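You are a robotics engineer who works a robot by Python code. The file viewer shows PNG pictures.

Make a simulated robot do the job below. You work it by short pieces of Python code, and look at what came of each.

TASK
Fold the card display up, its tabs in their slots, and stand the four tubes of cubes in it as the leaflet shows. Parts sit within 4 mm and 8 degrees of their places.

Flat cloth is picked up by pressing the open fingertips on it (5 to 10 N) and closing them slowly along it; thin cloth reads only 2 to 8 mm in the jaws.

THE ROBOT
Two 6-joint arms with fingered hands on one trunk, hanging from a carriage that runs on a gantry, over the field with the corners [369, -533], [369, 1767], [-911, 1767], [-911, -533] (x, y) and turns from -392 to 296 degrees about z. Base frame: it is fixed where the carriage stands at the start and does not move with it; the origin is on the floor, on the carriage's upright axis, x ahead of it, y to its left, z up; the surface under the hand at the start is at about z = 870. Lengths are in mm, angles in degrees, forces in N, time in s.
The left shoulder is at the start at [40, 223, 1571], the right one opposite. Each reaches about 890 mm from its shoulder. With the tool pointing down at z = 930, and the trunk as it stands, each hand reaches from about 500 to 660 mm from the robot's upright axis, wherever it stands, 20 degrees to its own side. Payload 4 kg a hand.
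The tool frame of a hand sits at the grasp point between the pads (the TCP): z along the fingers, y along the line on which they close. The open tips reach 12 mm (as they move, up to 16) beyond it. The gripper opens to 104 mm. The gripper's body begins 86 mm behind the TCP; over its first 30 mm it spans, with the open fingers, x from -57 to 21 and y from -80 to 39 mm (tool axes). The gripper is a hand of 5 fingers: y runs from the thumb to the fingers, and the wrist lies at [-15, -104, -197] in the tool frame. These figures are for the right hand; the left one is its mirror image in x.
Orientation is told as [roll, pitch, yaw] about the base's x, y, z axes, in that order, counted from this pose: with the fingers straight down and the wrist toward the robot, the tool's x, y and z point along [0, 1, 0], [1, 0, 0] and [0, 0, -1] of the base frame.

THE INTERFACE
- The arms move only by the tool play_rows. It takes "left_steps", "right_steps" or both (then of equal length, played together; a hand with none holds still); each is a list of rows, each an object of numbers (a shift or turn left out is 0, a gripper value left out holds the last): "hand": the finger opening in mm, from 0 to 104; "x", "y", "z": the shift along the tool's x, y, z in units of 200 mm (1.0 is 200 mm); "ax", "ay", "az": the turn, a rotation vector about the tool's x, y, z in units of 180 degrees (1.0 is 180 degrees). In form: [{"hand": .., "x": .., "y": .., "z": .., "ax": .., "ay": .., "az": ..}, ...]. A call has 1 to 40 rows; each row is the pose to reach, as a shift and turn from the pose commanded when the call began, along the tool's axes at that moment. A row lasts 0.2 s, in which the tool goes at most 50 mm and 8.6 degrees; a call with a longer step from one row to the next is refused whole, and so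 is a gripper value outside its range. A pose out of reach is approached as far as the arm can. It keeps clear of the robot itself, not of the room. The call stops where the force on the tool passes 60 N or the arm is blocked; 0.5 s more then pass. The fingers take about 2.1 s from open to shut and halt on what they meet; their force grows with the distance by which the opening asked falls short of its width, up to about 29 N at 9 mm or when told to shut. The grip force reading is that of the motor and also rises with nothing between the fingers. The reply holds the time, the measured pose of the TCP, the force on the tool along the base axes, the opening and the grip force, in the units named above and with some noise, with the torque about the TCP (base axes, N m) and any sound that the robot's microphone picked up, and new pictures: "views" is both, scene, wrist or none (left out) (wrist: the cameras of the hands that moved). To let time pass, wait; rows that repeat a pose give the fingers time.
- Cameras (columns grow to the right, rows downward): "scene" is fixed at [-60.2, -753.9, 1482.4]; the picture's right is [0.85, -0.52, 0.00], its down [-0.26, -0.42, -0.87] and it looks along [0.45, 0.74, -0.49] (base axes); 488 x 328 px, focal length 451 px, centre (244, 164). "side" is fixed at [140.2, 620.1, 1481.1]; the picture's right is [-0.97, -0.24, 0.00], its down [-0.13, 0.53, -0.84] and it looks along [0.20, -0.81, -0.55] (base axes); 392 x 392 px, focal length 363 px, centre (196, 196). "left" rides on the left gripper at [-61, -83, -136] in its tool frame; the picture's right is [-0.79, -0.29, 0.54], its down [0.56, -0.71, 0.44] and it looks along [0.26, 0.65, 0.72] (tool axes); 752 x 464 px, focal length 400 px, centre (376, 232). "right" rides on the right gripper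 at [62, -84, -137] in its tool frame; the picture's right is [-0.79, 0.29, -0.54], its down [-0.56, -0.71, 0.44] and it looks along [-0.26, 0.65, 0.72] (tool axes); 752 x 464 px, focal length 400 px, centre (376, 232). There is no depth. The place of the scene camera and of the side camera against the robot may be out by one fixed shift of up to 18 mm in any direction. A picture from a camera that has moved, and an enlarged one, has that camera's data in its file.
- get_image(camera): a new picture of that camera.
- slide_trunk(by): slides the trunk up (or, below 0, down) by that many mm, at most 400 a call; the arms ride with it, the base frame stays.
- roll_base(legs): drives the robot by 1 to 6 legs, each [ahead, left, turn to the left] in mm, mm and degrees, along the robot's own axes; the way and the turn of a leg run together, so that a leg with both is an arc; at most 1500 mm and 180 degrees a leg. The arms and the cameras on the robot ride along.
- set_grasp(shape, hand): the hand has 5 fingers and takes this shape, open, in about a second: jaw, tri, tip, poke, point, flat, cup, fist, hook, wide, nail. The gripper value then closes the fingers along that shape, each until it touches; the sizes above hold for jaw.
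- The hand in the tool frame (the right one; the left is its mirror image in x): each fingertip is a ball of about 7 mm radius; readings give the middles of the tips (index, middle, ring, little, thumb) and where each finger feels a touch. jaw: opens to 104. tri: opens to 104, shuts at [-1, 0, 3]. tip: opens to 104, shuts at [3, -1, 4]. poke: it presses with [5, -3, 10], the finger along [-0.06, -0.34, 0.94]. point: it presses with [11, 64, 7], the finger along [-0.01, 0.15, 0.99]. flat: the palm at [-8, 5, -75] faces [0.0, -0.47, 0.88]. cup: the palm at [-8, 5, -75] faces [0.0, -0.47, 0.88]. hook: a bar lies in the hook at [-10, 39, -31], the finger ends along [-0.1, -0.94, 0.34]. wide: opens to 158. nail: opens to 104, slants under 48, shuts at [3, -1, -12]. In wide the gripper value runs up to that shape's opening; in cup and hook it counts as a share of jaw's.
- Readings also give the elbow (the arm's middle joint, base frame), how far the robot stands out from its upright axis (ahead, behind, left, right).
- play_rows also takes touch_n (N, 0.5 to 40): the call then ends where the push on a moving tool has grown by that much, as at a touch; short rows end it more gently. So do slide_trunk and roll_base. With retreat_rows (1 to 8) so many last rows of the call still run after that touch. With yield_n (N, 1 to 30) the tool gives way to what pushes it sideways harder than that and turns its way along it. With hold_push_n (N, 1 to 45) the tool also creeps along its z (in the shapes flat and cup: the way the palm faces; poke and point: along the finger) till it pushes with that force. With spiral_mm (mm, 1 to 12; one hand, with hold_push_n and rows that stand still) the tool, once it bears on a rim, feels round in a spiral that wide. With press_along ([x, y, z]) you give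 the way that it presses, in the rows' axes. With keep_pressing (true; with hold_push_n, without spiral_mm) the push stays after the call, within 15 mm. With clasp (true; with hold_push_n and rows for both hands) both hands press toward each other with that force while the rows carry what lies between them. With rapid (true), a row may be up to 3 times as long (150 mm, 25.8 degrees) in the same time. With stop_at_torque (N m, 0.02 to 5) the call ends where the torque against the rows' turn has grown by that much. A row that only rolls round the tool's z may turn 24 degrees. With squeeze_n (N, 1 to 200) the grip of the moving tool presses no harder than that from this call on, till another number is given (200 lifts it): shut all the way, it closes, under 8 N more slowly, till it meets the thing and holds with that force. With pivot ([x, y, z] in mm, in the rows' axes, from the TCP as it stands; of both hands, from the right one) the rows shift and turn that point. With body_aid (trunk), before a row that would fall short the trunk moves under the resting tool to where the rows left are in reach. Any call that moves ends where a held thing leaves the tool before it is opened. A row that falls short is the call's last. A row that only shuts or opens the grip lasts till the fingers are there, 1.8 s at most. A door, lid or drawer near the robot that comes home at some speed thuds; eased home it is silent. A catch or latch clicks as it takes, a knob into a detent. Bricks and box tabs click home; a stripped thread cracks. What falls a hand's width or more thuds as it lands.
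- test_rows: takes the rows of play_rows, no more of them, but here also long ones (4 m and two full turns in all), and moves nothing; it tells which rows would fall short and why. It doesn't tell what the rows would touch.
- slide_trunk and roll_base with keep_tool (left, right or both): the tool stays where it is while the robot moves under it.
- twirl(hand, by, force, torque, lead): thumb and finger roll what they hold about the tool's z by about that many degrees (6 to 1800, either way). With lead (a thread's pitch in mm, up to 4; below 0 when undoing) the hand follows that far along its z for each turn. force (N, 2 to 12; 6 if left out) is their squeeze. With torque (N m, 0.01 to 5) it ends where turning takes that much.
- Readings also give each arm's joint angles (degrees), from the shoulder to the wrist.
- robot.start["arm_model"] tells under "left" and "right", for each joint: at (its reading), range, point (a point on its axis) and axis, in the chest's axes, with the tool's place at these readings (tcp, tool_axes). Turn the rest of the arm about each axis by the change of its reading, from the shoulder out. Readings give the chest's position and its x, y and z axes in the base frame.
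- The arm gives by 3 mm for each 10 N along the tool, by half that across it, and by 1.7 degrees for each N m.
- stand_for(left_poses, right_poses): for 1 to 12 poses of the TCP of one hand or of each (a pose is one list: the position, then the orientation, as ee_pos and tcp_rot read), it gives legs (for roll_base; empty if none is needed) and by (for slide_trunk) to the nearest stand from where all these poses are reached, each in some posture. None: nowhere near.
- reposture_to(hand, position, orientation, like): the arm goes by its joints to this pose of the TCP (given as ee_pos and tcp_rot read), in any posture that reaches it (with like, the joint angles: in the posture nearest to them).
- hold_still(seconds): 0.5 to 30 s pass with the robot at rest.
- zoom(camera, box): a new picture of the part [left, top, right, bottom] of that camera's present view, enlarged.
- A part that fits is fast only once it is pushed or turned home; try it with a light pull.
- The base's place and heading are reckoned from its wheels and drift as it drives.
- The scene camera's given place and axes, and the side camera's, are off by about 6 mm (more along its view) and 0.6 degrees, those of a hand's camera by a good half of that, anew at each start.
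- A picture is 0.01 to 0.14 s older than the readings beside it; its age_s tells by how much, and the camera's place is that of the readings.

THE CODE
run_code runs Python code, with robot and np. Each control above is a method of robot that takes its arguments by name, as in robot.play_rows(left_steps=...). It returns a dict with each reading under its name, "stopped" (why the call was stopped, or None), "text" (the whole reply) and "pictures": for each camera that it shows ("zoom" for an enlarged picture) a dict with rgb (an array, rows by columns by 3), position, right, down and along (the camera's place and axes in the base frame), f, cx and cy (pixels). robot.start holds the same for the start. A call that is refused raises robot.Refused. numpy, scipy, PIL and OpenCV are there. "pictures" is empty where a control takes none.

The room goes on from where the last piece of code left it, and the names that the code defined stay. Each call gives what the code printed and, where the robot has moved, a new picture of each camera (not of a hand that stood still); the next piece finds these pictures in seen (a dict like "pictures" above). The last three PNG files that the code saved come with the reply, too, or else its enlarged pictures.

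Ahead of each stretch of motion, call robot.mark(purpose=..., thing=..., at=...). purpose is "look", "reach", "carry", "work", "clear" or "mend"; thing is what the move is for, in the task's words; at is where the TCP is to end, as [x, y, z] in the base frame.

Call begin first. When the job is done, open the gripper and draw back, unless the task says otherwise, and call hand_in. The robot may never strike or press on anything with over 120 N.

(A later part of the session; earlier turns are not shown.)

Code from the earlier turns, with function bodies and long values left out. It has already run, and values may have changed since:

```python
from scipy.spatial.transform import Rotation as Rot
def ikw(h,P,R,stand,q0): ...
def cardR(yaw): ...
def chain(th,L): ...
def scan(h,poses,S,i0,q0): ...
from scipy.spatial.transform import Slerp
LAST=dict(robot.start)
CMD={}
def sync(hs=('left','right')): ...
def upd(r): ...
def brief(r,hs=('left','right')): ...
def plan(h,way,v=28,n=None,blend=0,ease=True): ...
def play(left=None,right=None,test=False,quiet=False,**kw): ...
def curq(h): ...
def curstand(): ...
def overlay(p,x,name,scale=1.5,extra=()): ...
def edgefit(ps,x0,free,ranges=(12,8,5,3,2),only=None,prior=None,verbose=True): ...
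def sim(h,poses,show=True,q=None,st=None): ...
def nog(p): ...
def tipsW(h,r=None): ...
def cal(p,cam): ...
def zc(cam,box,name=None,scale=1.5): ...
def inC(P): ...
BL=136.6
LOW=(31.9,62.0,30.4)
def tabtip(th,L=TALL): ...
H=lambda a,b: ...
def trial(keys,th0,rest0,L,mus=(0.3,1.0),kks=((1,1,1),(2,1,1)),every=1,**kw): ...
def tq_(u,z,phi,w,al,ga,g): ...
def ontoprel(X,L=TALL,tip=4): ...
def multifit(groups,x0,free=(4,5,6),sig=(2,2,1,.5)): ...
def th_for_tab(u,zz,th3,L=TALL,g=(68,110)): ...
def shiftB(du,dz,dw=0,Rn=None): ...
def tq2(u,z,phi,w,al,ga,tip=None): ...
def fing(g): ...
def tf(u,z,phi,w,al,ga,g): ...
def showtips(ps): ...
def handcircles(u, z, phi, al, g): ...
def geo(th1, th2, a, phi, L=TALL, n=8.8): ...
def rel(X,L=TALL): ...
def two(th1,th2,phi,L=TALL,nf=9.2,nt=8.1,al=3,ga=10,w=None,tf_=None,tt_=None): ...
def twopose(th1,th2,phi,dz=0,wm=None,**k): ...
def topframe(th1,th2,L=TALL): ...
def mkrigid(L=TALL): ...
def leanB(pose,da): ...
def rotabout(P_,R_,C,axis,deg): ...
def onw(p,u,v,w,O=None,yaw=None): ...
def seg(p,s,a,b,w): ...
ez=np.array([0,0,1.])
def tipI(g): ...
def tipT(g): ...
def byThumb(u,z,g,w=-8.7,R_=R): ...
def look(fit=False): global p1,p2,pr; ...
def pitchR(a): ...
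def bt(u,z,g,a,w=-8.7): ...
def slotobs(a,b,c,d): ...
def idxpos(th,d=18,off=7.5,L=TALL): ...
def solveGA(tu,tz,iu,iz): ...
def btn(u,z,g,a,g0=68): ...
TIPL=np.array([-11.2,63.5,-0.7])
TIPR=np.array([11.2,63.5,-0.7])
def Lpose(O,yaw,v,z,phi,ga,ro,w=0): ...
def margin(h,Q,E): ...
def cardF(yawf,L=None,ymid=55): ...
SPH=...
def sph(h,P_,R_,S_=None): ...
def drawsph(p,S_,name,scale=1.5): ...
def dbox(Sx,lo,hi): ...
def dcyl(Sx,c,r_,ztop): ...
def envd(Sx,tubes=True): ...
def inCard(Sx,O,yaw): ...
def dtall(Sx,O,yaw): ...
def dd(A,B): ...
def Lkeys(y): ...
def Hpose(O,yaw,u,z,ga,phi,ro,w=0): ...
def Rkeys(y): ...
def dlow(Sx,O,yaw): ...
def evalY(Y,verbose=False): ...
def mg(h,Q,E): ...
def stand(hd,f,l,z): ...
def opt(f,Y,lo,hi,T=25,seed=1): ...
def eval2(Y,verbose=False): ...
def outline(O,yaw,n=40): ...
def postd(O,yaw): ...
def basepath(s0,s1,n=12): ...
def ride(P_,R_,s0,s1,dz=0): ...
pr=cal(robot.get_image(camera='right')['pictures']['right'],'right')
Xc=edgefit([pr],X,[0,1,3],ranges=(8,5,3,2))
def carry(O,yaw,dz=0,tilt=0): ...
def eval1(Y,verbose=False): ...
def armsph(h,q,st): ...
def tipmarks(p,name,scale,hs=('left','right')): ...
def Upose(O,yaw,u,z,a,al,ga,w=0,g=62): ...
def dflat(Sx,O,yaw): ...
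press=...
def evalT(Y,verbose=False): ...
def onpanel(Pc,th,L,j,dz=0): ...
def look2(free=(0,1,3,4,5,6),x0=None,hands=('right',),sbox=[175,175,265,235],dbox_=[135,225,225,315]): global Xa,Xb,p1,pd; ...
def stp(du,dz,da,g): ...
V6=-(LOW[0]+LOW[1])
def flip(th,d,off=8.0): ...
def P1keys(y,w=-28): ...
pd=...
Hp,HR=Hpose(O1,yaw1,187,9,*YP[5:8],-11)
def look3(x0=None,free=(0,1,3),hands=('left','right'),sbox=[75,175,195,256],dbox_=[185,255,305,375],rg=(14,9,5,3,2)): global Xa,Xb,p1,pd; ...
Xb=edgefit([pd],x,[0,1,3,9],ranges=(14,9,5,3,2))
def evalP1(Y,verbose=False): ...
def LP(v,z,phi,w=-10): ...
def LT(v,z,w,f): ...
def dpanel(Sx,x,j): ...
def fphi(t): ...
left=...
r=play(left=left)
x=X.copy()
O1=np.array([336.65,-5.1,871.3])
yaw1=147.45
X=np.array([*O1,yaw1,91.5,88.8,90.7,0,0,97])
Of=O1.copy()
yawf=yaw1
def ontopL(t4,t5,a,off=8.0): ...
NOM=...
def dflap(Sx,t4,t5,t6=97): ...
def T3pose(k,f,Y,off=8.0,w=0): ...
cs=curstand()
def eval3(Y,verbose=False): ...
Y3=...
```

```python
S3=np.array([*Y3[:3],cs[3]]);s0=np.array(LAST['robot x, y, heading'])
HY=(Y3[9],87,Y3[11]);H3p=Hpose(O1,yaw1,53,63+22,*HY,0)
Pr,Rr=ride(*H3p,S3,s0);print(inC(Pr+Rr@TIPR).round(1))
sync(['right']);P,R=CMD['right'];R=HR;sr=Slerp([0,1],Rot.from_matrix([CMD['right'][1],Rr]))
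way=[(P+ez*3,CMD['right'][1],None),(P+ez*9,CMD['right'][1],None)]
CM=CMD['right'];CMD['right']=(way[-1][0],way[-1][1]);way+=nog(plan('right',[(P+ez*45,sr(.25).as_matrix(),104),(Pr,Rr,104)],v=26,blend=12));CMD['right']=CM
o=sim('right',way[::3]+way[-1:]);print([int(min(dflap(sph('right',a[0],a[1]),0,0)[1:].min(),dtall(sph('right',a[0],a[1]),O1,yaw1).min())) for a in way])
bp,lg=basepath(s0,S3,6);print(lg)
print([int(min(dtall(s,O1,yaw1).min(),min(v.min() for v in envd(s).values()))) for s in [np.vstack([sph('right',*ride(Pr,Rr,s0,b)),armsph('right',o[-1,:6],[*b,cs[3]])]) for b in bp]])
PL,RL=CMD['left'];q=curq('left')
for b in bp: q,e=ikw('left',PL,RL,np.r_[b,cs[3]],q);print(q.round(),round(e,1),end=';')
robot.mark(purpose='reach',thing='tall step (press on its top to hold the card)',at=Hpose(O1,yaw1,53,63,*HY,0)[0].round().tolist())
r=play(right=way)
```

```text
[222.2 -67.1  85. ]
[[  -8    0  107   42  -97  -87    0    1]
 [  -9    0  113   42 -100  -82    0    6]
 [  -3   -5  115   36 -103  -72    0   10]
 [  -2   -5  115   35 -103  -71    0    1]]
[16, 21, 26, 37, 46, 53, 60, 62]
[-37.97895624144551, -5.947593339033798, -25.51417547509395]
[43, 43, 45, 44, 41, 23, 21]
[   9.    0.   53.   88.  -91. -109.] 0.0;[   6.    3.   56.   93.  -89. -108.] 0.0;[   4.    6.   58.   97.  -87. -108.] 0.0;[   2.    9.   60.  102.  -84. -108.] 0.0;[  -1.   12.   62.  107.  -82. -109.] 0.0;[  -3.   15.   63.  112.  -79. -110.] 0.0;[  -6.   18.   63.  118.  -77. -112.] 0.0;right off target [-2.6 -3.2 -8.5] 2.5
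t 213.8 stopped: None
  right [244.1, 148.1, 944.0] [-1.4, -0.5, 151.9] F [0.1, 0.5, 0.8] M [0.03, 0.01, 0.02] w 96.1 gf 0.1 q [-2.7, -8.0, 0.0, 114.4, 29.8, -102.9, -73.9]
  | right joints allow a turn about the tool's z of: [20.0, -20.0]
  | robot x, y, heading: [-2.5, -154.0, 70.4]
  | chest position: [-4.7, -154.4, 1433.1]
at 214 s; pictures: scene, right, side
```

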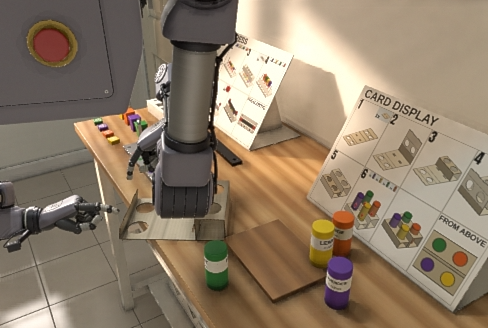

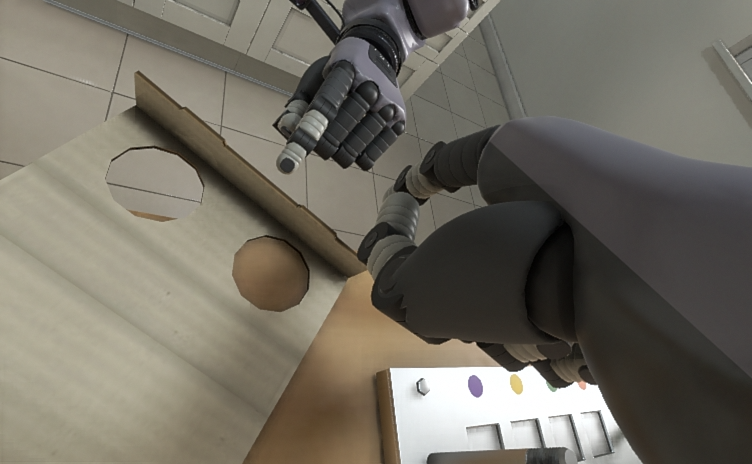

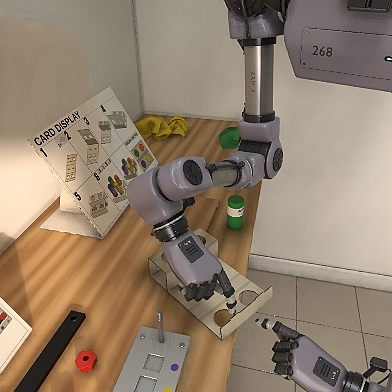

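```python
print(inC(tipsW('right')[0]).round(1))
r=upd(robot.roll_base(legs=[lg],keep_tool='left'));brief(r);sync()
look3(X,free=(0,1,3,9),sbox=[90,165,250,272],dbox_=[135,215,305,385])
pa=zc('side',[150,225,290,365]);tipmarks(pa,'c.png',2.2)
```

```text
[222.4 -64.1  73.3]
t 218.1 stopped: None
  left [95.8, 152.7, 834.8] [-15.3, -50.6, -9.4] F [-0.3, 0.3, -1.0] M [0.01, 0.0, -0.03] w 96.0 gf 0.1 q [-5.8, 18.3, 0.0, 63.8, 117.4, -77.0, -111.3]
  right [335.5, -24.4, 943.4] [-1.5, -0.5, 126.5] F [0.2, 0.0, 0.3] M [0.01, 0.01, 0.05] w 96.1 gf 0.1 q [-2.8, -8.0, 0.0, 114.3, 29.8, -102.8, -73.9]
  | robot x, y, heading: [-18.7, -186.4, 44.6]
  | chest position: [-19.2, -188.6, 1433.9]
left [249.6  -8.5  14.6] F [ 0.4 -0.1 -1. ]
right [53.1  4.1 72.7] F [-0.2 -0.1  0.3]
fit [343.1, -10.9, 871.3, 146.3, 91.5, 88.8, 90.7, 0.0, 0.0, 101.4] n 593 inl 569
fit [343.3, -10.0, 871.3, 146.5, 91.5, 88.8, 90.7, 0.0, 0.0, 95.7] n 276 inl 228
at 218 s; pictures: scene, right, side, a.png, b.png, c.png
```

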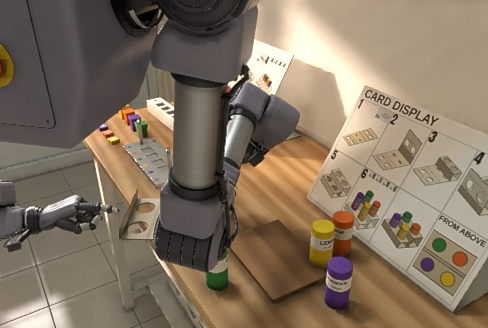

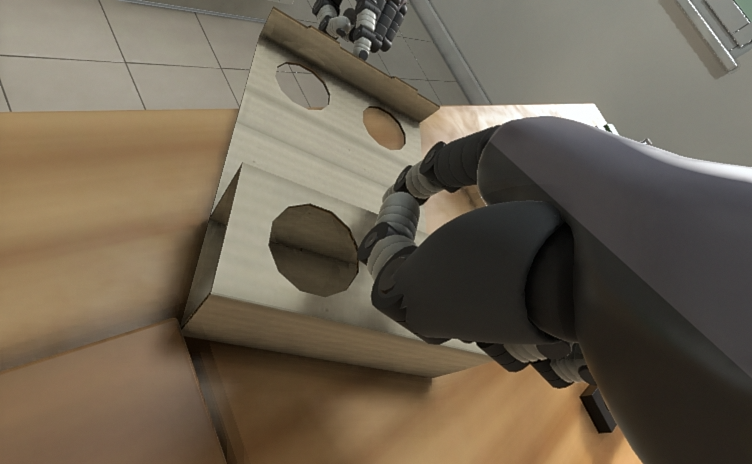

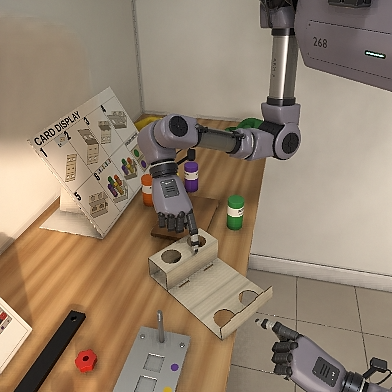

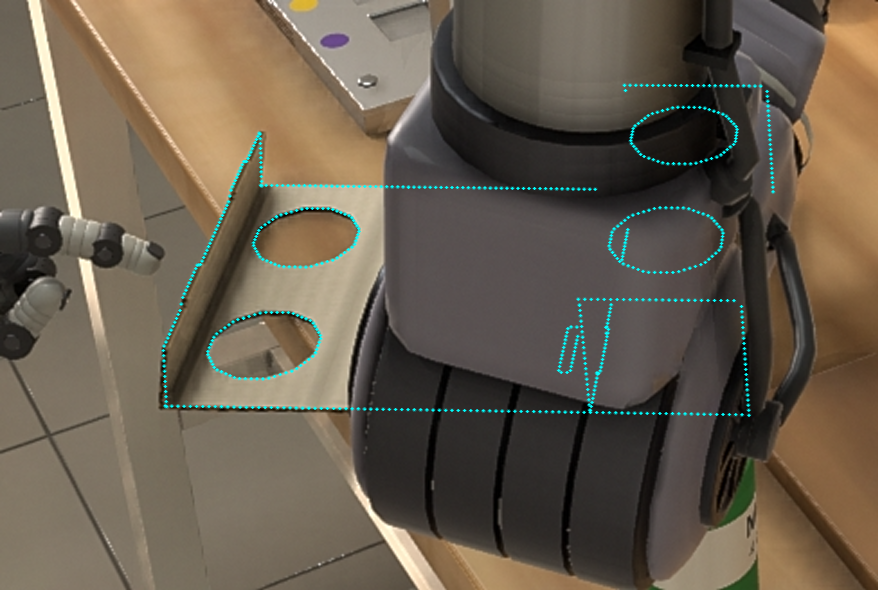

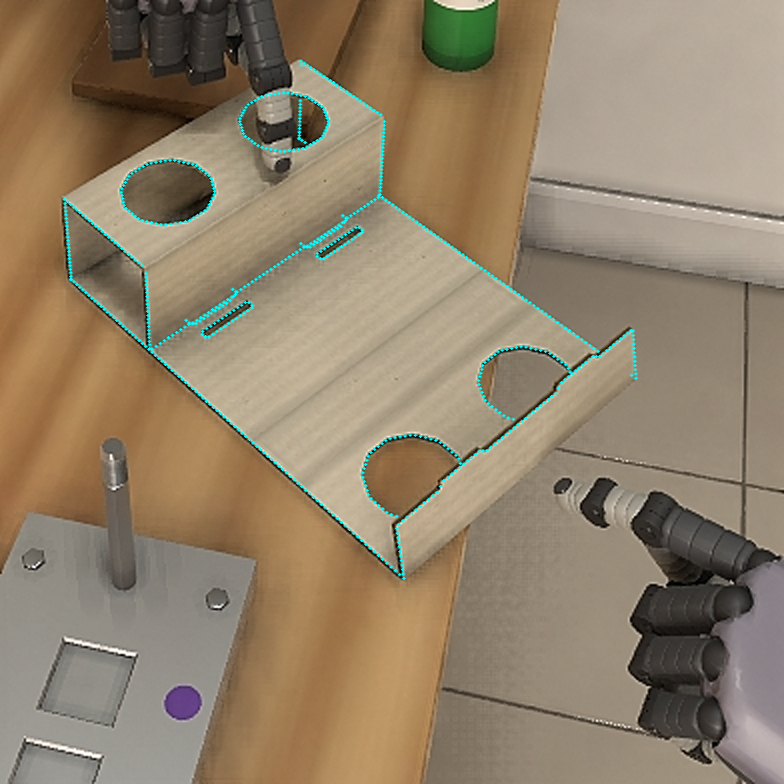

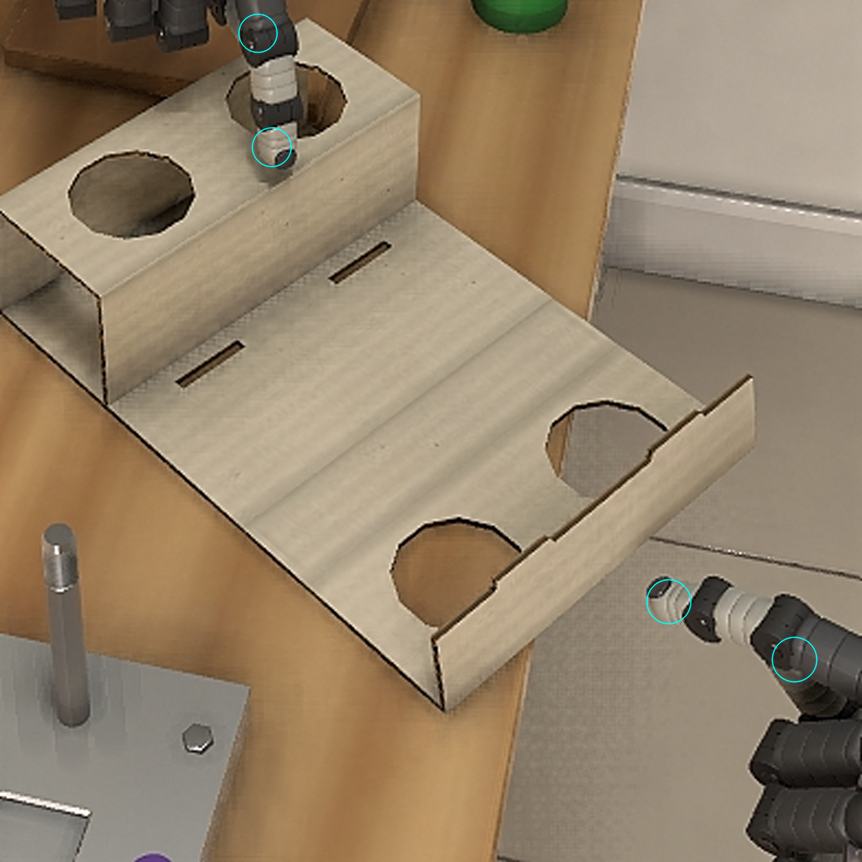

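```python
O1=np.array([343.2,-10.5,871.3]);yaw1=146.4;X=np.array([*O1,yaw1,91.5,88.8,90.7,0,0,97]);Of=O1.copy();yawf=yaw1;eu=cardR(yaw1)[:,0];ew=cardR(yaw1)[:,1]
YL=np.array([-16,0,32,63,3,0.])
def L3(v,z,f,w=2):
    ro_,ga_,fa,fb,ro2,ga2=YL
    return (*Lpose(O1,yaw1,v,z,fa+(fb-fa)*f,ga_+(ga2-ga_)*f,ro_+(ro2-ro_)*f,w),None)
Hq=Hpose(O1,yaw1,51,64.5,*HY,0)
right=nog(plan('right',[(Hq[0]+ez*5,Hq[1],104),(*Hq,104)],n=6,blend=3,ease=False))
left=nog(plan('left',[(*L3(V6-20,-8,0,-2)[:2],104),(*L3(V6-6,-17,0,3)[:2],104),(*L3(V6+7,-15,0,4)[:2],104)],n=7,blend=6))
print([int(min(envd(sph('left',a[0],a[1]))['table'].min(),dflap(sph('left',a[0],a[1]),0,0).min())) for a in left]);sim('left',left[-1:]);sim('right',right[-1:])
robot.mark(purpose='reach',thing='low flap (get under its top panel); tall step (hold it down)',at=left[-1][0].round().tolist())
r=play(left=left,right=right)
r=press('right',10,4)
def look4(x0=None,free=(0,1,3),rg=(14,9,5,3,2),dbox_=[135,215,305,385],only=None):
    global pd,pr,Xb,Xc
    for h in ('left','right'): print(h,inC(tipsW(h)[0]).round(1),'F',(cardR(yaw1).T@np.array(LAST[h+'_ft_force'])).round(1))
    pd=zc('side',dbox_);x0=X if x0 is None else x0
    Xb=edgefit([pd],x0,list(free),ranges=rg);overlay(pd,Xb,'b.png',2)
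look4(free=(0,1,3,4,5,6))
```

```text
[19, 17, 13, 11, 8, 5, 3]
[[  10   12   31  115  -89 -125    0   33]]
[[ -3  -3 112  37 -99 -72   0   7]]
left off target [ 1.   0.6 -1.6] 0.2
right off target [0.  0.3 0.9] 0.1
t 220.0 stopped: None
  left [124.3, 123.3, 799.9] [-23.9, -54.5, -5.2] F [-1.0, 0.1, 0.1] M [0.04, 0.01, -0.03] w 96.0 gf 0.2 q [10.7, 12.2, 0.0, 29.1, 114.4, -89.5, -125.1]
  right [346.7, -27.0, 932.9] [-0.7, -3.0, 125.5] F [0.2, 0.3, -0.3] M [0.0, -0.01, 0.05] w 96.1 gf 0.1 q [-2.6, -3.2, 0.0, 111.8, 36.7, -99.2, -72.0]
  | left joints allow a turn about the tool's z of: [0.0, -260.0]
  | right joints allow a turn about the tool's z of: [30.0, -20.0]
  | robot x, y, heading: [-18.7, -186.5, 44.6]
  | chest position: [-18.9, -188.4, 1433.9]
right off target [ 0.   1.7 -4.7] 1.0
t 221.3 stopped: None
  right [346.7, -25.6, 927.3] [-0.7, -3.9, 125.7] F [-0.1, -1.4, 6.6] M [0.32, 0.34, 0.03] w 0.0 gf 0.1 q [-2.8, -2.4, 0.0, 110.8, 38.2, -97.8, -72.4]
  | left_mean force: [0.23, -0.11, -0.14]
  | right_mean force: [0.32, -1.34, 5.55]
  | right_still pressing with: 10
  | right_touch: [[13.4, 66.5, 3.8], -, -, -, -]
  | right joints allow a turn about the tool's z of: [30.0, -30.0]
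  | robot x, y, heading: [-18.8, -186.5, 44.6]
  | chest position: [-18.8, -188.6, 1433.9]
left [223.1   2.8 -17. ] F [ 0.4 -0.4  0.9]
right [53.3 -1.  61.1] F [-0.7  1.2  6.6]
fit [343.5, -11.5, 871.3, 146.2, 92.1, 88.9, 89.3, 0.0, 0.0, 97.0] n 576 inl 501
at 221 s; pictures: scene, right, left, side, b.png
```

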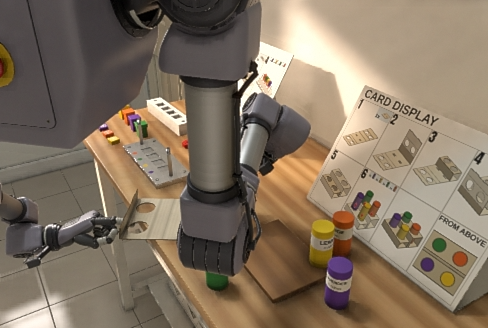

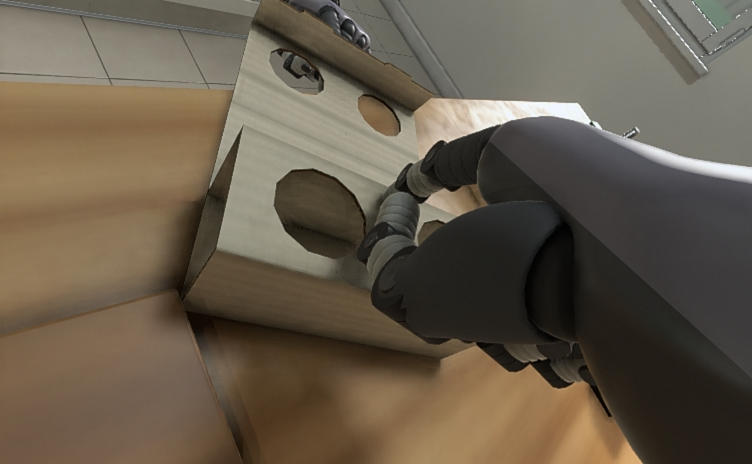

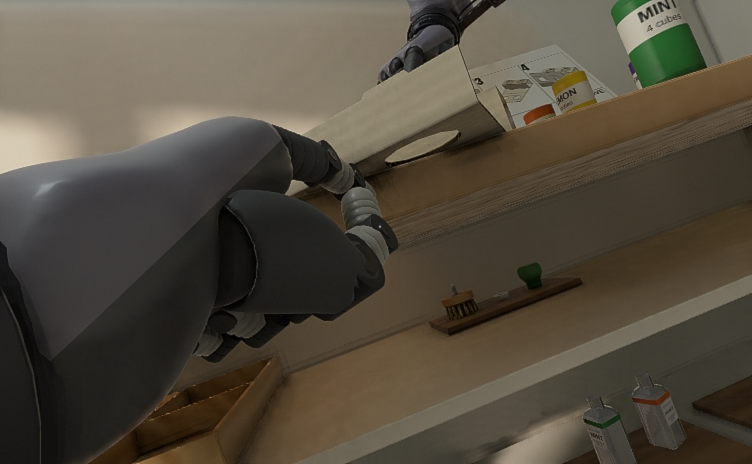

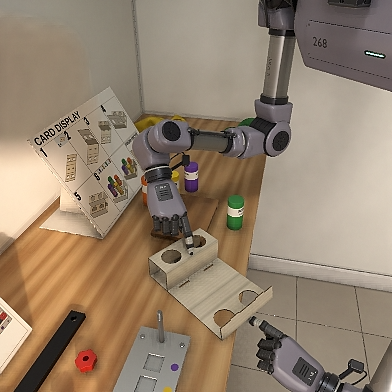

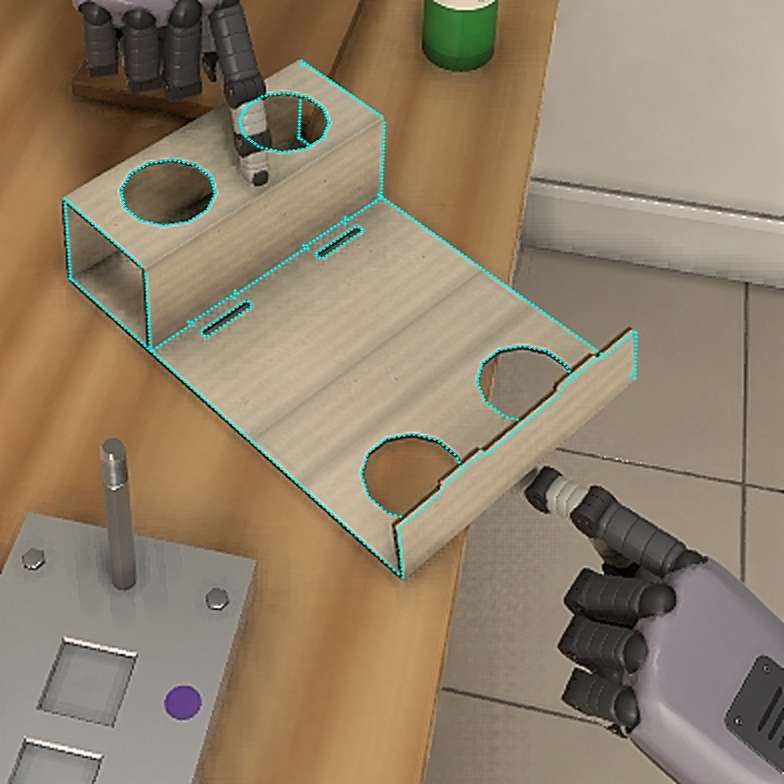

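```python
NOM=[(0,0,53.5),(12,1,52),(26,4,50),(40,10,47),(52,19,44.5),(62,30,42),(70,42,40),(76,54,38),(81,65,36.5),(85,74,35.5),(88,81,34.5),(90,89,33.5)]
def fk_(k): return max(0,(k[0]+k[1]-40)/139)
def T3(k,off=8.0,w=None): return L3(*ontopL(*k,off),fk_(k),(4-4*min(1,fk_(k)*3)) if w is None else w)
def dens(ks,n):
    ks=np.array(ks,float);t=np.linspace(0,len(ks)-1,n+1)[1:];return [tuple(np.interp(x_,np.arange(len(ks)),ks[:,j]) for j in range(ks.shape[1])) for x_ in t]
left=[L3(V6+8,-11,0,4)]+[T3(k) for k in [(3,0,53)]+NOM[1:6]]+[T3((65,34,41.3))]
print([int(envd(sph('left',a[0],a[1]))['table'].min()) for a in left])
robot.mark(purpose='work',thing='low flap of the card display (fold it up into the low step)',at=T3(NOM[-1])[0].round().tolist())
r=play(left=left)
x=X.copy();x[7:10]=(68,30,97);look4(x,free=(7,8),rg=(25,16,10,6,3,2))
Xb=edgefit([pd],Xb,[0,1,3,7,8,9],ranges=(5,3,2));overlay(pd,Xb,'b.png',2)
def fingerOnTop(x):
    c=inCard(np.array([[*tipsW('left')[0],0]]),x[:3],x[3])[0];return onpanel([BL-c[0],0,c[2]],x[7:10],LOW,1),round(c[1],1)
print(fingerOnTop(Xb))
```

```text
[3, 3, 7, 26, 26, 35, 42, 44]
left off target [-0.4 -0.7 -0.7] 0.3
t 223.4 stopped: None
  left [180.2, 99.6, 895.6] [-8.1, -44.5, -22.1] F [-2.3, 1.1, -1.2] M [-0.04, -0.08, -0.01] w 0.2 gf 0.0 q [-10.5, 7.3, 0.0, 93.0, 90.9, -72.3, -89.4]
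  | left_touch: [[-15.1, 69.4, 5.5], -, -, -, -]
  | right_still pressing with: 10
  | right_touch: [[12.9, 65.0, 4.4], -, -, -, -]
  | left joints allow a turn about the tool's z of: [70.0, -60.0]
  | robot x, y, heading: [-18.7, -186.5, 44.6]
  | chest position: [-18.9, -188.5, 1433.9]
left [151.9   1.3  70.4] F [ 2.5  0.4 -1.2]
right [52.5 -1.7 60.9] F [-1.1  1.3 10.6]
fit [343.2, -10.5, 871.3, 146.4, 91.5, 88.8, 90.7, 77.7, 13.2, 97.0] n 513 inl 435
fit [343.1, -10.9, 871.3, 146.3, 91.5, 88.8, 90.7, 78.6, 11.8, 101.8] n 514 inl 486
(array([39. ,  9.4]), np.float64(1.2))
at 223 s; pictures: scene, left, side, b.png
```

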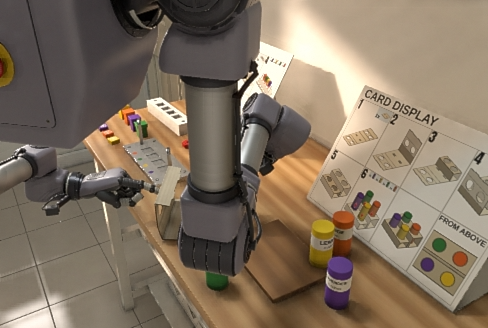

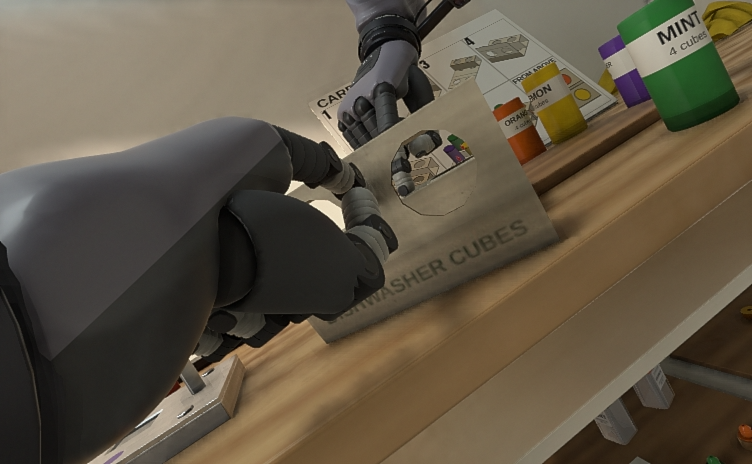

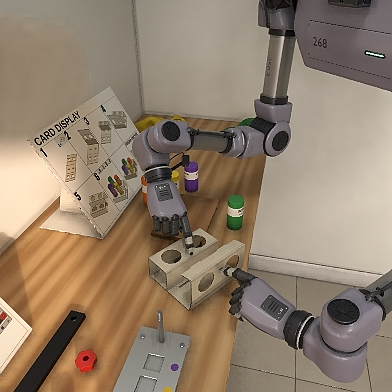

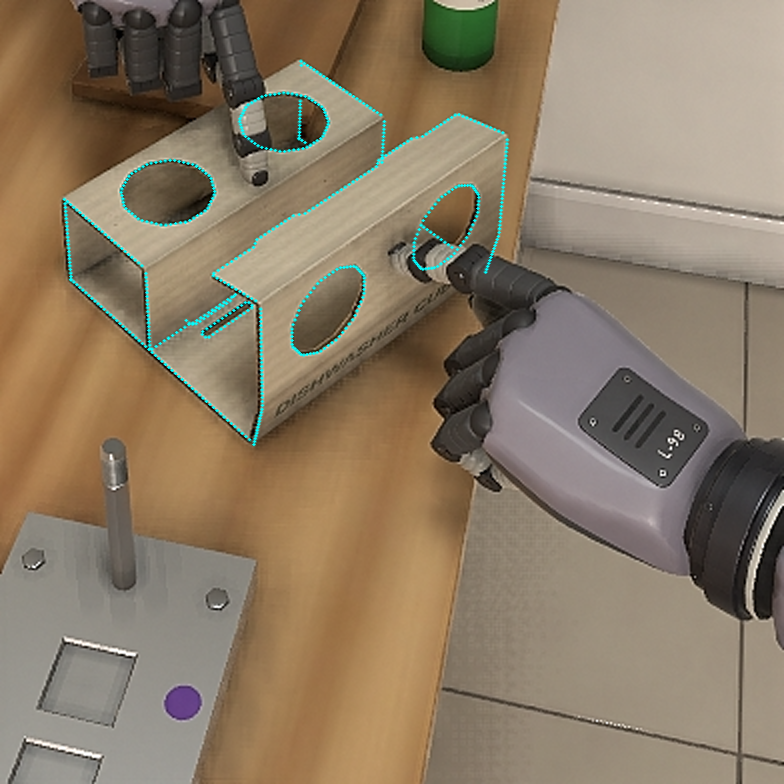

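```python
def T3b(t4,t5,a,off,f,w=0): return L3(*ontopL(t4,t5,a,off),f,w)
print(ontopL(78.6,11.8,39,9.4),inC(CMD['left'][0]+CMD['left'][1]@TIPL))
ks=[(80,17,37.5,6.5,.43),(82,25,36.3,6.5,.45),(83,34,35,6.5,.48),(84,43,33.8,6.3,.53),(84.5,48,33.2,6.3,.57)]
left=[T3b(*k) for k in ks];print([int(dflap(sph('left',a[0],a[1]),k[0],k[1])[3:].min()) for a,k in zip(left,ks)])
r=play(left=left)
x=Xb.copy();x[7:10]=(88,40,101);look4(x,free=(7,8),rg=(25,16,10,6,3,2))
Xb=edgefit([pd],Xb,[0,1,3,7,8,9],ranges=(5,3,2));overlay(pd,Xb,'b.png',2);print(fingerOnTop(Xb),BL-tabtip(Xb[7:10],LOW)[0],tabtip(Xb[7:10],LOW)[1])
```

```text
[-15.4  70.3] [151.5  -0.   71. ]
[36, 34, 32, 28, 26]
left off target [ 0.7 -0.7  0.4] 0.7
t 224.9 stopped: None
  left [205.0, 87.6, 890.1] [-4.4, -40.8, -26.9] F [-1.3, 1.2, 2.3] M [-0.11, -0.16, -0.08] w 0.2 gf 0.1 q [-8.6, 1.6, 0.0, 93.4, 80.4, -74.5, -88.7]
  | left_touch: [[-15.6, 73.3, 3.0], -, -, -, -]
  | right_still pressing with: 10
  | right_touch: [[13.3, 64.6, 4.7], -, -, -, -]
  | left joints allow a turn about the tool's z of: [70.0, -50.0]
  | robot x, y, heading: [-18.8, -186.5, 44.6]
  | chest position: [-18.9, -188.4, 1433.9]
left [119.7   0.8  64.4] F [ 1.7 -0.3  2.3]
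right [53.1 -1.8 61.1] F [-0.1  1.9 10.9]
fit [343.1, -10.9, 871.3, 146.3, 91.5, 88.8, 90.7, 105.7, 11.2, 101.0] n 508 inl 477
fit [343.1, -11.0, 871.3, 146.3, 91.5, 88.8, 90.7, 105.6, 11.5, 101.0] n 508 inl 466
(array([33.7,  8. ]), np.float64(0.7)) 73.52921909532192 65.37784312075478
at 225 s; pictures: scene, left, side, b.png
```

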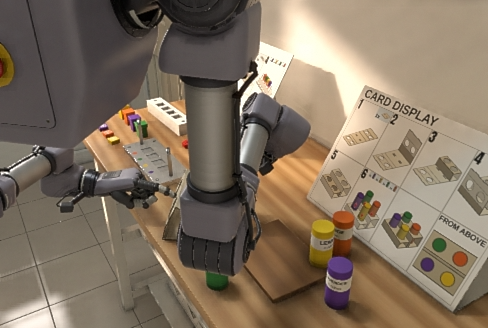

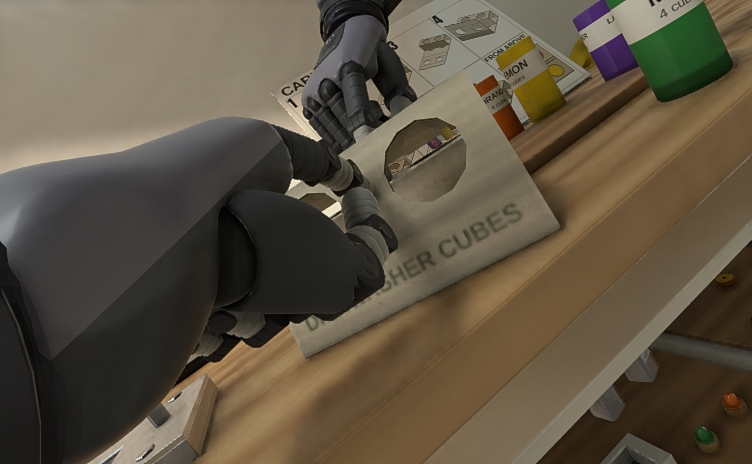

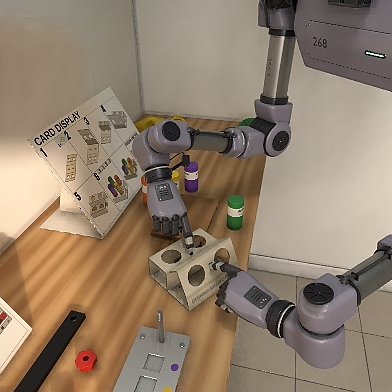

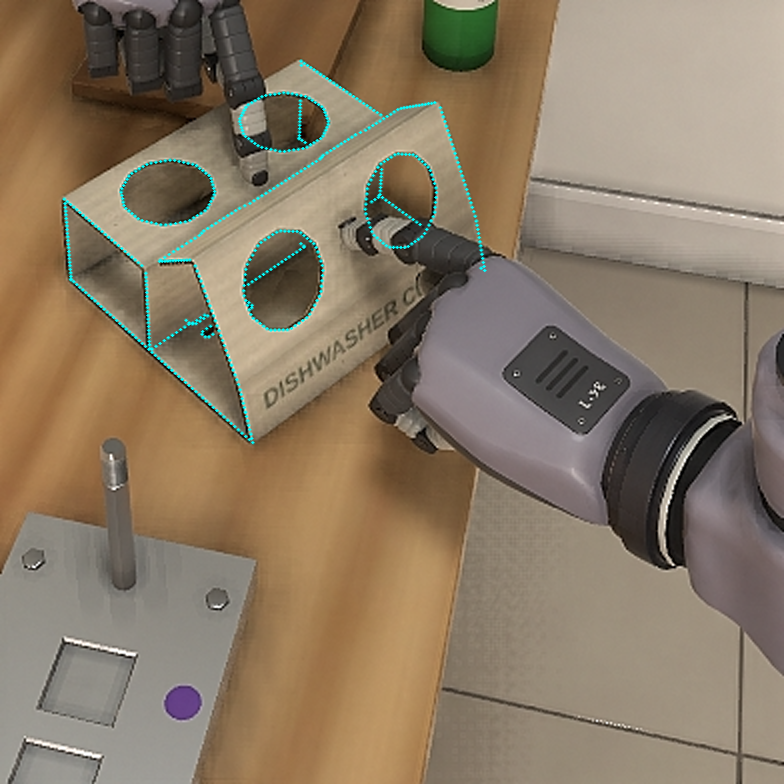

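```python
O1=np.array([343.1,-10.8,871.3]);yaw1=146.3;X=np.array([*O1,yaw1,91.5,88.8,90.7,105.6,11.5,101]);Of=O1.copy();yawf=yaw1;eu=cardR(yaw1)[:,0];ew=cardR(yaw1)[:,1]
def oncorner(t4,t5,psi,r_):
    pts,_=chain((t4,t5,0),LOW);e=(pts[2]-pts[1])/LOW[1];n=np.array([-e[1],e[0]]);p=np.radians(psi);return pts[2]+r_*(n*np.cos(p)+e*np.sin(p))
def L4(vz,phi,ro_=-6,w=0): return (*Lpose(O1,yaw1,vz[0],vz[1],phi,0,ro_,w),None)
left=[L4(ontopL(102,11.5,35,8.5),49),L4(ontopL(97,11.5,40,9),46),L4(ontopL(92,11.5,47,9.3),43),L4(ontopL(88,11.5,54,9.3),40),L4(ontopL(86,11.5,60.5,9),38),L4(oncorner(86,11.5,25,8.8),37),L4(oncorner(86,11.5,45,8.6),37)]
print([int(min(dflap(sph('left',a[0],a[1]),t,11.5,101)[3:].min(),envd(sph('left',a[0],a[1]))['table'].min())) for a,t in zip(left,(102,97,92,88,86,86,86))])
later=[L4(oncorner(87,40,35,6.5),42),L4(ontopL(88,66,52,7),55,0),L4(ontopL(90,89,42,6),65,5)]
print([int(dflap(sph('left',a[0],a[1]),*t,101)[3:].min()) for a,t in zip(later,((87,40),(88,66),(90,89)))])
sim('left',left[::3]+later)
robot.mark(purpose='work',thing='low flap of the card display (bend its top crease)',at=later[-1][0].round().tolist())
r=play(left=left)
def look5(th):
    global Xb
    x=X.copy();x[7:10]=th;look4(x,free=(7,8),rg=(25,16,10,6,3,2))
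    Xb=edgefit([pd],Xb,[0,1,3,7,8,9],ranges=(5,3,2));overlay(pd,Xb,'b.png',2);tt=tabtip(Xb[7:10],LOW);print(fingerOnTop(Xb),'tip',round(BL-tt[0],1),round(tt[1],1))
look5((86,11.5,101))
```

```text
[36, 37, 37, 38, 37, 36, 34]
[24, 15, 7]
[[-10   2  95  81 -74 -87   0   2]
 [ -9   6  90  95 -74 -93   0  15]
 [ -9   6  90  98 -75 -94   0   3]
 [ -8   0  92  87 -74 -90   0  12]
 [ -7  -5  96  67 -79 -87   0  20]
 [ -4  -9  96  53 -84 -87   0  14]]
left off target [ 0.4 -0.9 -1.3] 0.1
t 226.8 stopped: None
  left [201.1, 88.7, 918.3] [-7.9, -52.7, -23.8] F [-0.3, -0.3, 0.5] M [-0.01, 0.0, 0.03] w 0.2 gf 0.0 q [-8.2, 6.0, 0.0, 89.7, 98.2, -75.1, -94.0]
  | right_still pressing with: 10
  | right_touch: [[15.1, 68.0, 4.6], -, -, -, -]
  | left joints allow a turn about the tool's z of: [70.0, -60.0]
  | robot x, y, heading: [-18.8, -186.5, 44.6]
  | chest position: [-18.8, -188.5, 1433.9]
left [135.3   0.1  99. ] F [0.1 0.4 0.5]
right [53.3 -1.7 60.8] F [-1.1  1.6 10.7]
fit [343.1, -10.8, 871.3, 146.3, 91.5, 88.8, 90.7, 99.8, 1.6, 101.0] n 499 inl 459
fit [343.1, -10.9, 871.3, 146.3, 91.5, 88.8, 90.7, 99.6, 1.8, 101.1] n 497 inl 463
(array([65.4, 17.4]), np.float64(0.1)) tip 88.1 79.4
at 227 s; pictures: scene, right, left, side, b.png
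```

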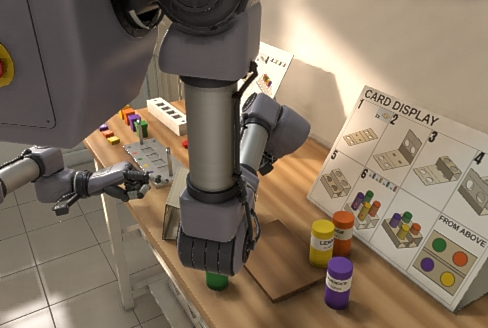

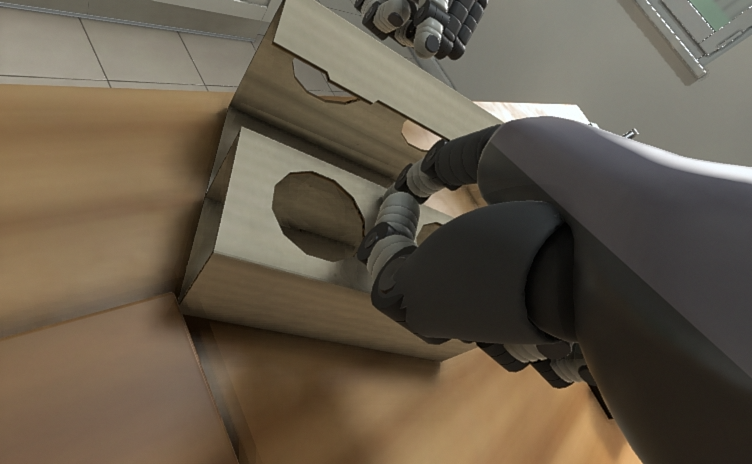

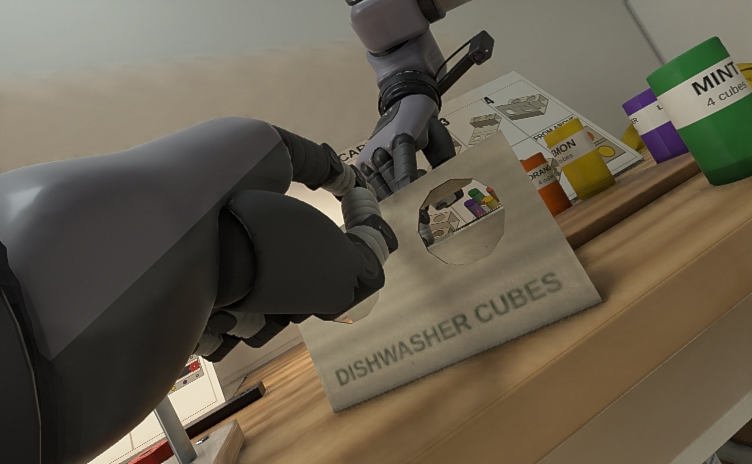

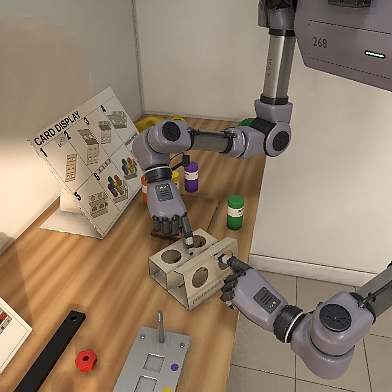

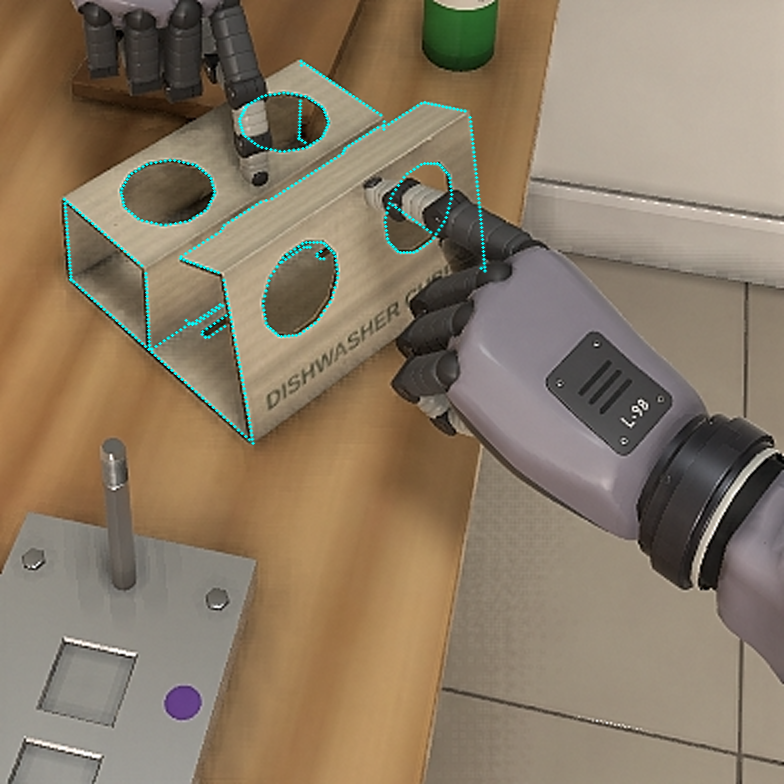

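```python
import inspect,time
look5((99.7,1.8,101))
pl=cal(robot.get_image(camera='left')['pictures']['left'],'left');tipmarks(pl,'l.png',1.4)
pr=cal(robot.get_image(camera='right')['pictures']['right'],'right');tipmarks(pr,'r.png',1.4)
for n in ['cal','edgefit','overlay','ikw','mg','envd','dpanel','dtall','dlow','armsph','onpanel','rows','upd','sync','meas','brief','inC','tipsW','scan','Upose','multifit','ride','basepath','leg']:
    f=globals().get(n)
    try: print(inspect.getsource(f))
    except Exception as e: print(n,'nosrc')
print(SPH.round(0),TIPL,TIPR)
```

```text
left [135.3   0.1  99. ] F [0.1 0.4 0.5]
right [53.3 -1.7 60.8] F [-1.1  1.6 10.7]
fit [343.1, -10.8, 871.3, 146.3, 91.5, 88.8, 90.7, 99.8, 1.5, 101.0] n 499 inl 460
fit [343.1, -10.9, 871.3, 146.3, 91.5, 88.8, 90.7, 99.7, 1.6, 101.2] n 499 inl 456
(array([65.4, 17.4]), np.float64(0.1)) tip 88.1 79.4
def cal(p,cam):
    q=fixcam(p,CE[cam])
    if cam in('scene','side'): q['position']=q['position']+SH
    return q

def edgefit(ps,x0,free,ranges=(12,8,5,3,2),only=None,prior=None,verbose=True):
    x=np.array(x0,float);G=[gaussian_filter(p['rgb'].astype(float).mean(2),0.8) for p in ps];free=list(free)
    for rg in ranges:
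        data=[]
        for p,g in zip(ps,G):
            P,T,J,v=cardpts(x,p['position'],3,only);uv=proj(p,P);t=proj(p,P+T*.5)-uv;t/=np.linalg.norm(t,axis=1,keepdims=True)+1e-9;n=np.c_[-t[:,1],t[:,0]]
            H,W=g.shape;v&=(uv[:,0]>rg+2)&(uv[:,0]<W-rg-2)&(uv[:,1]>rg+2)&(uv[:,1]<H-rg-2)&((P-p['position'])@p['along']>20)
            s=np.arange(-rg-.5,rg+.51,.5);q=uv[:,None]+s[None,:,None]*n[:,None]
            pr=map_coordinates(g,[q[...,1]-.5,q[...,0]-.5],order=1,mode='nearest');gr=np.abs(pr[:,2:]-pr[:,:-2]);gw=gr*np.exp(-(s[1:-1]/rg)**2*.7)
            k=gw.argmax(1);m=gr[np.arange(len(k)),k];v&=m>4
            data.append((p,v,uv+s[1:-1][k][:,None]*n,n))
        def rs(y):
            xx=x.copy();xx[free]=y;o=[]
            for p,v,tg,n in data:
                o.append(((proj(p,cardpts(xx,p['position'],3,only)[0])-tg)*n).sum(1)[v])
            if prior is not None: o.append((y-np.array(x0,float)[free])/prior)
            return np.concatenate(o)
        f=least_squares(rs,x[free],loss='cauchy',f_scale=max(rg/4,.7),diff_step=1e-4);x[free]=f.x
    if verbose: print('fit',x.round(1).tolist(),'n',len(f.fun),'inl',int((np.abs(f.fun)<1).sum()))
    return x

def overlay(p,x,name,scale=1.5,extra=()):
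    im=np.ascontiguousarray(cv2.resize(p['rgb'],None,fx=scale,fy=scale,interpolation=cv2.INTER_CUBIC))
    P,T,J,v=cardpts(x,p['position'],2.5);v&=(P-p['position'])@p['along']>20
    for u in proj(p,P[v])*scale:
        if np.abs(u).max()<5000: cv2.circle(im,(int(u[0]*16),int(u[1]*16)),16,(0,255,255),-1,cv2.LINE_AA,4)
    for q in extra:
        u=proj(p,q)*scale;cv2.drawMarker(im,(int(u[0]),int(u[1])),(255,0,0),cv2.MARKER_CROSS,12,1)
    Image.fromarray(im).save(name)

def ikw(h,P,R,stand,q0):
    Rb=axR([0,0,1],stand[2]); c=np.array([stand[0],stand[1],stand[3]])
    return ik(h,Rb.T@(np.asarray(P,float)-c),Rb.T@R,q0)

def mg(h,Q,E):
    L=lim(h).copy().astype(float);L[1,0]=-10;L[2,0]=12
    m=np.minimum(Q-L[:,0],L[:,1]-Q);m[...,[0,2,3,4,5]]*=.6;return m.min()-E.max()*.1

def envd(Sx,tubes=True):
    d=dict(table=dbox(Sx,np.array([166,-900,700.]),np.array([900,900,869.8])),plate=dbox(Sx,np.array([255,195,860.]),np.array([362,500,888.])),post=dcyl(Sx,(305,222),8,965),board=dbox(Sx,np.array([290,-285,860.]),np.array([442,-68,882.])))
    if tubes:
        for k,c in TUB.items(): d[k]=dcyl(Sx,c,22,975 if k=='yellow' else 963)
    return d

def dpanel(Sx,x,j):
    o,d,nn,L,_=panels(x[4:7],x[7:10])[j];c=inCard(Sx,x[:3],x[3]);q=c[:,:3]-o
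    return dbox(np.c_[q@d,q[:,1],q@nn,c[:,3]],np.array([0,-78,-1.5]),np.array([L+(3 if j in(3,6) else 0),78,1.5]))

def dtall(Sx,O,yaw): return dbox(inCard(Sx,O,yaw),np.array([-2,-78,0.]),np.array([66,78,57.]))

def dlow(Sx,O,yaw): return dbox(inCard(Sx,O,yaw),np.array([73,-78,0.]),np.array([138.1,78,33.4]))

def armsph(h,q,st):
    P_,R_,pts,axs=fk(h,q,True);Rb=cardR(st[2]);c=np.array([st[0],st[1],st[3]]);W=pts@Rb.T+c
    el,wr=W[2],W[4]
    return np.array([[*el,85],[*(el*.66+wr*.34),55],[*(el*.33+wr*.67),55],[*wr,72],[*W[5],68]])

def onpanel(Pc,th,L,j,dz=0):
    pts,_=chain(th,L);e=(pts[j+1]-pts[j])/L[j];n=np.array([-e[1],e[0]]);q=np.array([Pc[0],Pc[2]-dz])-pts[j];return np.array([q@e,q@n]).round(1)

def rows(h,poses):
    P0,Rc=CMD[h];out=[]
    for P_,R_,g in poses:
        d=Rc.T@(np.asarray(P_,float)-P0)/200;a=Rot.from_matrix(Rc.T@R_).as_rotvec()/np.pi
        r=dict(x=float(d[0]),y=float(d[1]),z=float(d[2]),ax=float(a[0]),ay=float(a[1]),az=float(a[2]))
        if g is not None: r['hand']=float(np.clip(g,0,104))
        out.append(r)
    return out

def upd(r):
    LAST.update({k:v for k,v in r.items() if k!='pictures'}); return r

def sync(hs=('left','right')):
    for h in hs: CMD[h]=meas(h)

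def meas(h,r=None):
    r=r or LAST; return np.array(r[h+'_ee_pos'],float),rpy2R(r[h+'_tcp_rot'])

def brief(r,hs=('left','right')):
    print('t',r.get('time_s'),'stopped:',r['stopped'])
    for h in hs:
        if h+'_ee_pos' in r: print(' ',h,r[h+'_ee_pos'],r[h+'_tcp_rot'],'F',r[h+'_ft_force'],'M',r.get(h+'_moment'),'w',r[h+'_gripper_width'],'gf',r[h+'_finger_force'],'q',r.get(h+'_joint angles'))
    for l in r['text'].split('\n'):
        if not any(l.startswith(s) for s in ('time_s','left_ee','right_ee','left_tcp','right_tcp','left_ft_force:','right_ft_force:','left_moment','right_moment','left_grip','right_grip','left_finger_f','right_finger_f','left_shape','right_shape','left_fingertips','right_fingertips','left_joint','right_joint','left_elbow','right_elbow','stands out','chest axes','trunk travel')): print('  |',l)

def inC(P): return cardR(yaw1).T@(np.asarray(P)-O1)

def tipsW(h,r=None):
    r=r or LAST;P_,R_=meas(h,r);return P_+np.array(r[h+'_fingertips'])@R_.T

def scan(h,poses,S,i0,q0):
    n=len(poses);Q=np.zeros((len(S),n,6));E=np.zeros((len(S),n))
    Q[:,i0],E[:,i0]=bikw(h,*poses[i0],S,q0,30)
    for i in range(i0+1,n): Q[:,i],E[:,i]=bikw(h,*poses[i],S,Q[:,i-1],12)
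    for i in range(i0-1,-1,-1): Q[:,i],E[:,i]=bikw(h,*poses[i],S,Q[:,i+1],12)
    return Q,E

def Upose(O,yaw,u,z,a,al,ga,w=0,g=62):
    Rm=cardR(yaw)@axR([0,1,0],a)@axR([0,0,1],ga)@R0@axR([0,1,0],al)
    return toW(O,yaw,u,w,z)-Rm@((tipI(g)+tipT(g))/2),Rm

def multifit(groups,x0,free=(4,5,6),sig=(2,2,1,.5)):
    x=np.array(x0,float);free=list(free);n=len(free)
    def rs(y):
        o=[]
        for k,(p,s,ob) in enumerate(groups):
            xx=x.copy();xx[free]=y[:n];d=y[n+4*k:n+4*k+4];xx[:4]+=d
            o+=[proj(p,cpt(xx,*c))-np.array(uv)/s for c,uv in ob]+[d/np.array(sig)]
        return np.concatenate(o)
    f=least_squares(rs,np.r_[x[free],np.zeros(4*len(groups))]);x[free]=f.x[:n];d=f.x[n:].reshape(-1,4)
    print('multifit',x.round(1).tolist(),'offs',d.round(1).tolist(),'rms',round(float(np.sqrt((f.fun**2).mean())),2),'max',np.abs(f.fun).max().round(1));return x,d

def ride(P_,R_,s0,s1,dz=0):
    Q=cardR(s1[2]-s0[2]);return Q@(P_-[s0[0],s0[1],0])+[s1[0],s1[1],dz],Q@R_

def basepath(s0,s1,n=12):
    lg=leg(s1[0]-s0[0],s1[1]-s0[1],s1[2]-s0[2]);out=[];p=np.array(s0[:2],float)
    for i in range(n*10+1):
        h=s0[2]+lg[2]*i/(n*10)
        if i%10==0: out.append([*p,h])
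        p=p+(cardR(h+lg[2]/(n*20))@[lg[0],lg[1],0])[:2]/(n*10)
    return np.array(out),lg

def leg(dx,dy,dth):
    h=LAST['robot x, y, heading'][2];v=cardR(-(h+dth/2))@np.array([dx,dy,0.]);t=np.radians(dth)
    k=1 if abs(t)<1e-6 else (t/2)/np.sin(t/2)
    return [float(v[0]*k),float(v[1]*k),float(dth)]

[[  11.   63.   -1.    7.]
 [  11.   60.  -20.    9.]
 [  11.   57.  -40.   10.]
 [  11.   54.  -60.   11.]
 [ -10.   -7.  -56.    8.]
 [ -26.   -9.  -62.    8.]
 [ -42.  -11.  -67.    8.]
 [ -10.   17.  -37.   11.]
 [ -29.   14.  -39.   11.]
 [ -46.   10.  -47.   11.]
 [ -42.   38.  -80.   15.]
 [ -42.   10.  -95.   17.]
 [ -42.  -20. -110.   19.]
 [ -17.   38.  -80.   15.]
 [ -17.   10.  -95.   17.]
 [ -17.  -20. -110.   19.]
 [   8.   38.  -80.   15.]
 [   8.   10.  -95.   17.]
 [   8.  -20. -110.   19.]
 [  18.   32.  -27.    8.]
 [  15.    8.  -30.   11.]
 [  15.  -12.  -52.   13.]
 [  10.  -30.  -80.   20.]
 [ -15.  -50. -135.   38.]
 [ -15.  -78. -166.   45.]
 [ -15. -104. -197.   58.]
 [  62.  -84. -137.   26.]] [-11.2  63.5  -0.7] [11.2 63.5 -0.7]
at 227 s; pictures: b.png, l.png, r.png
```

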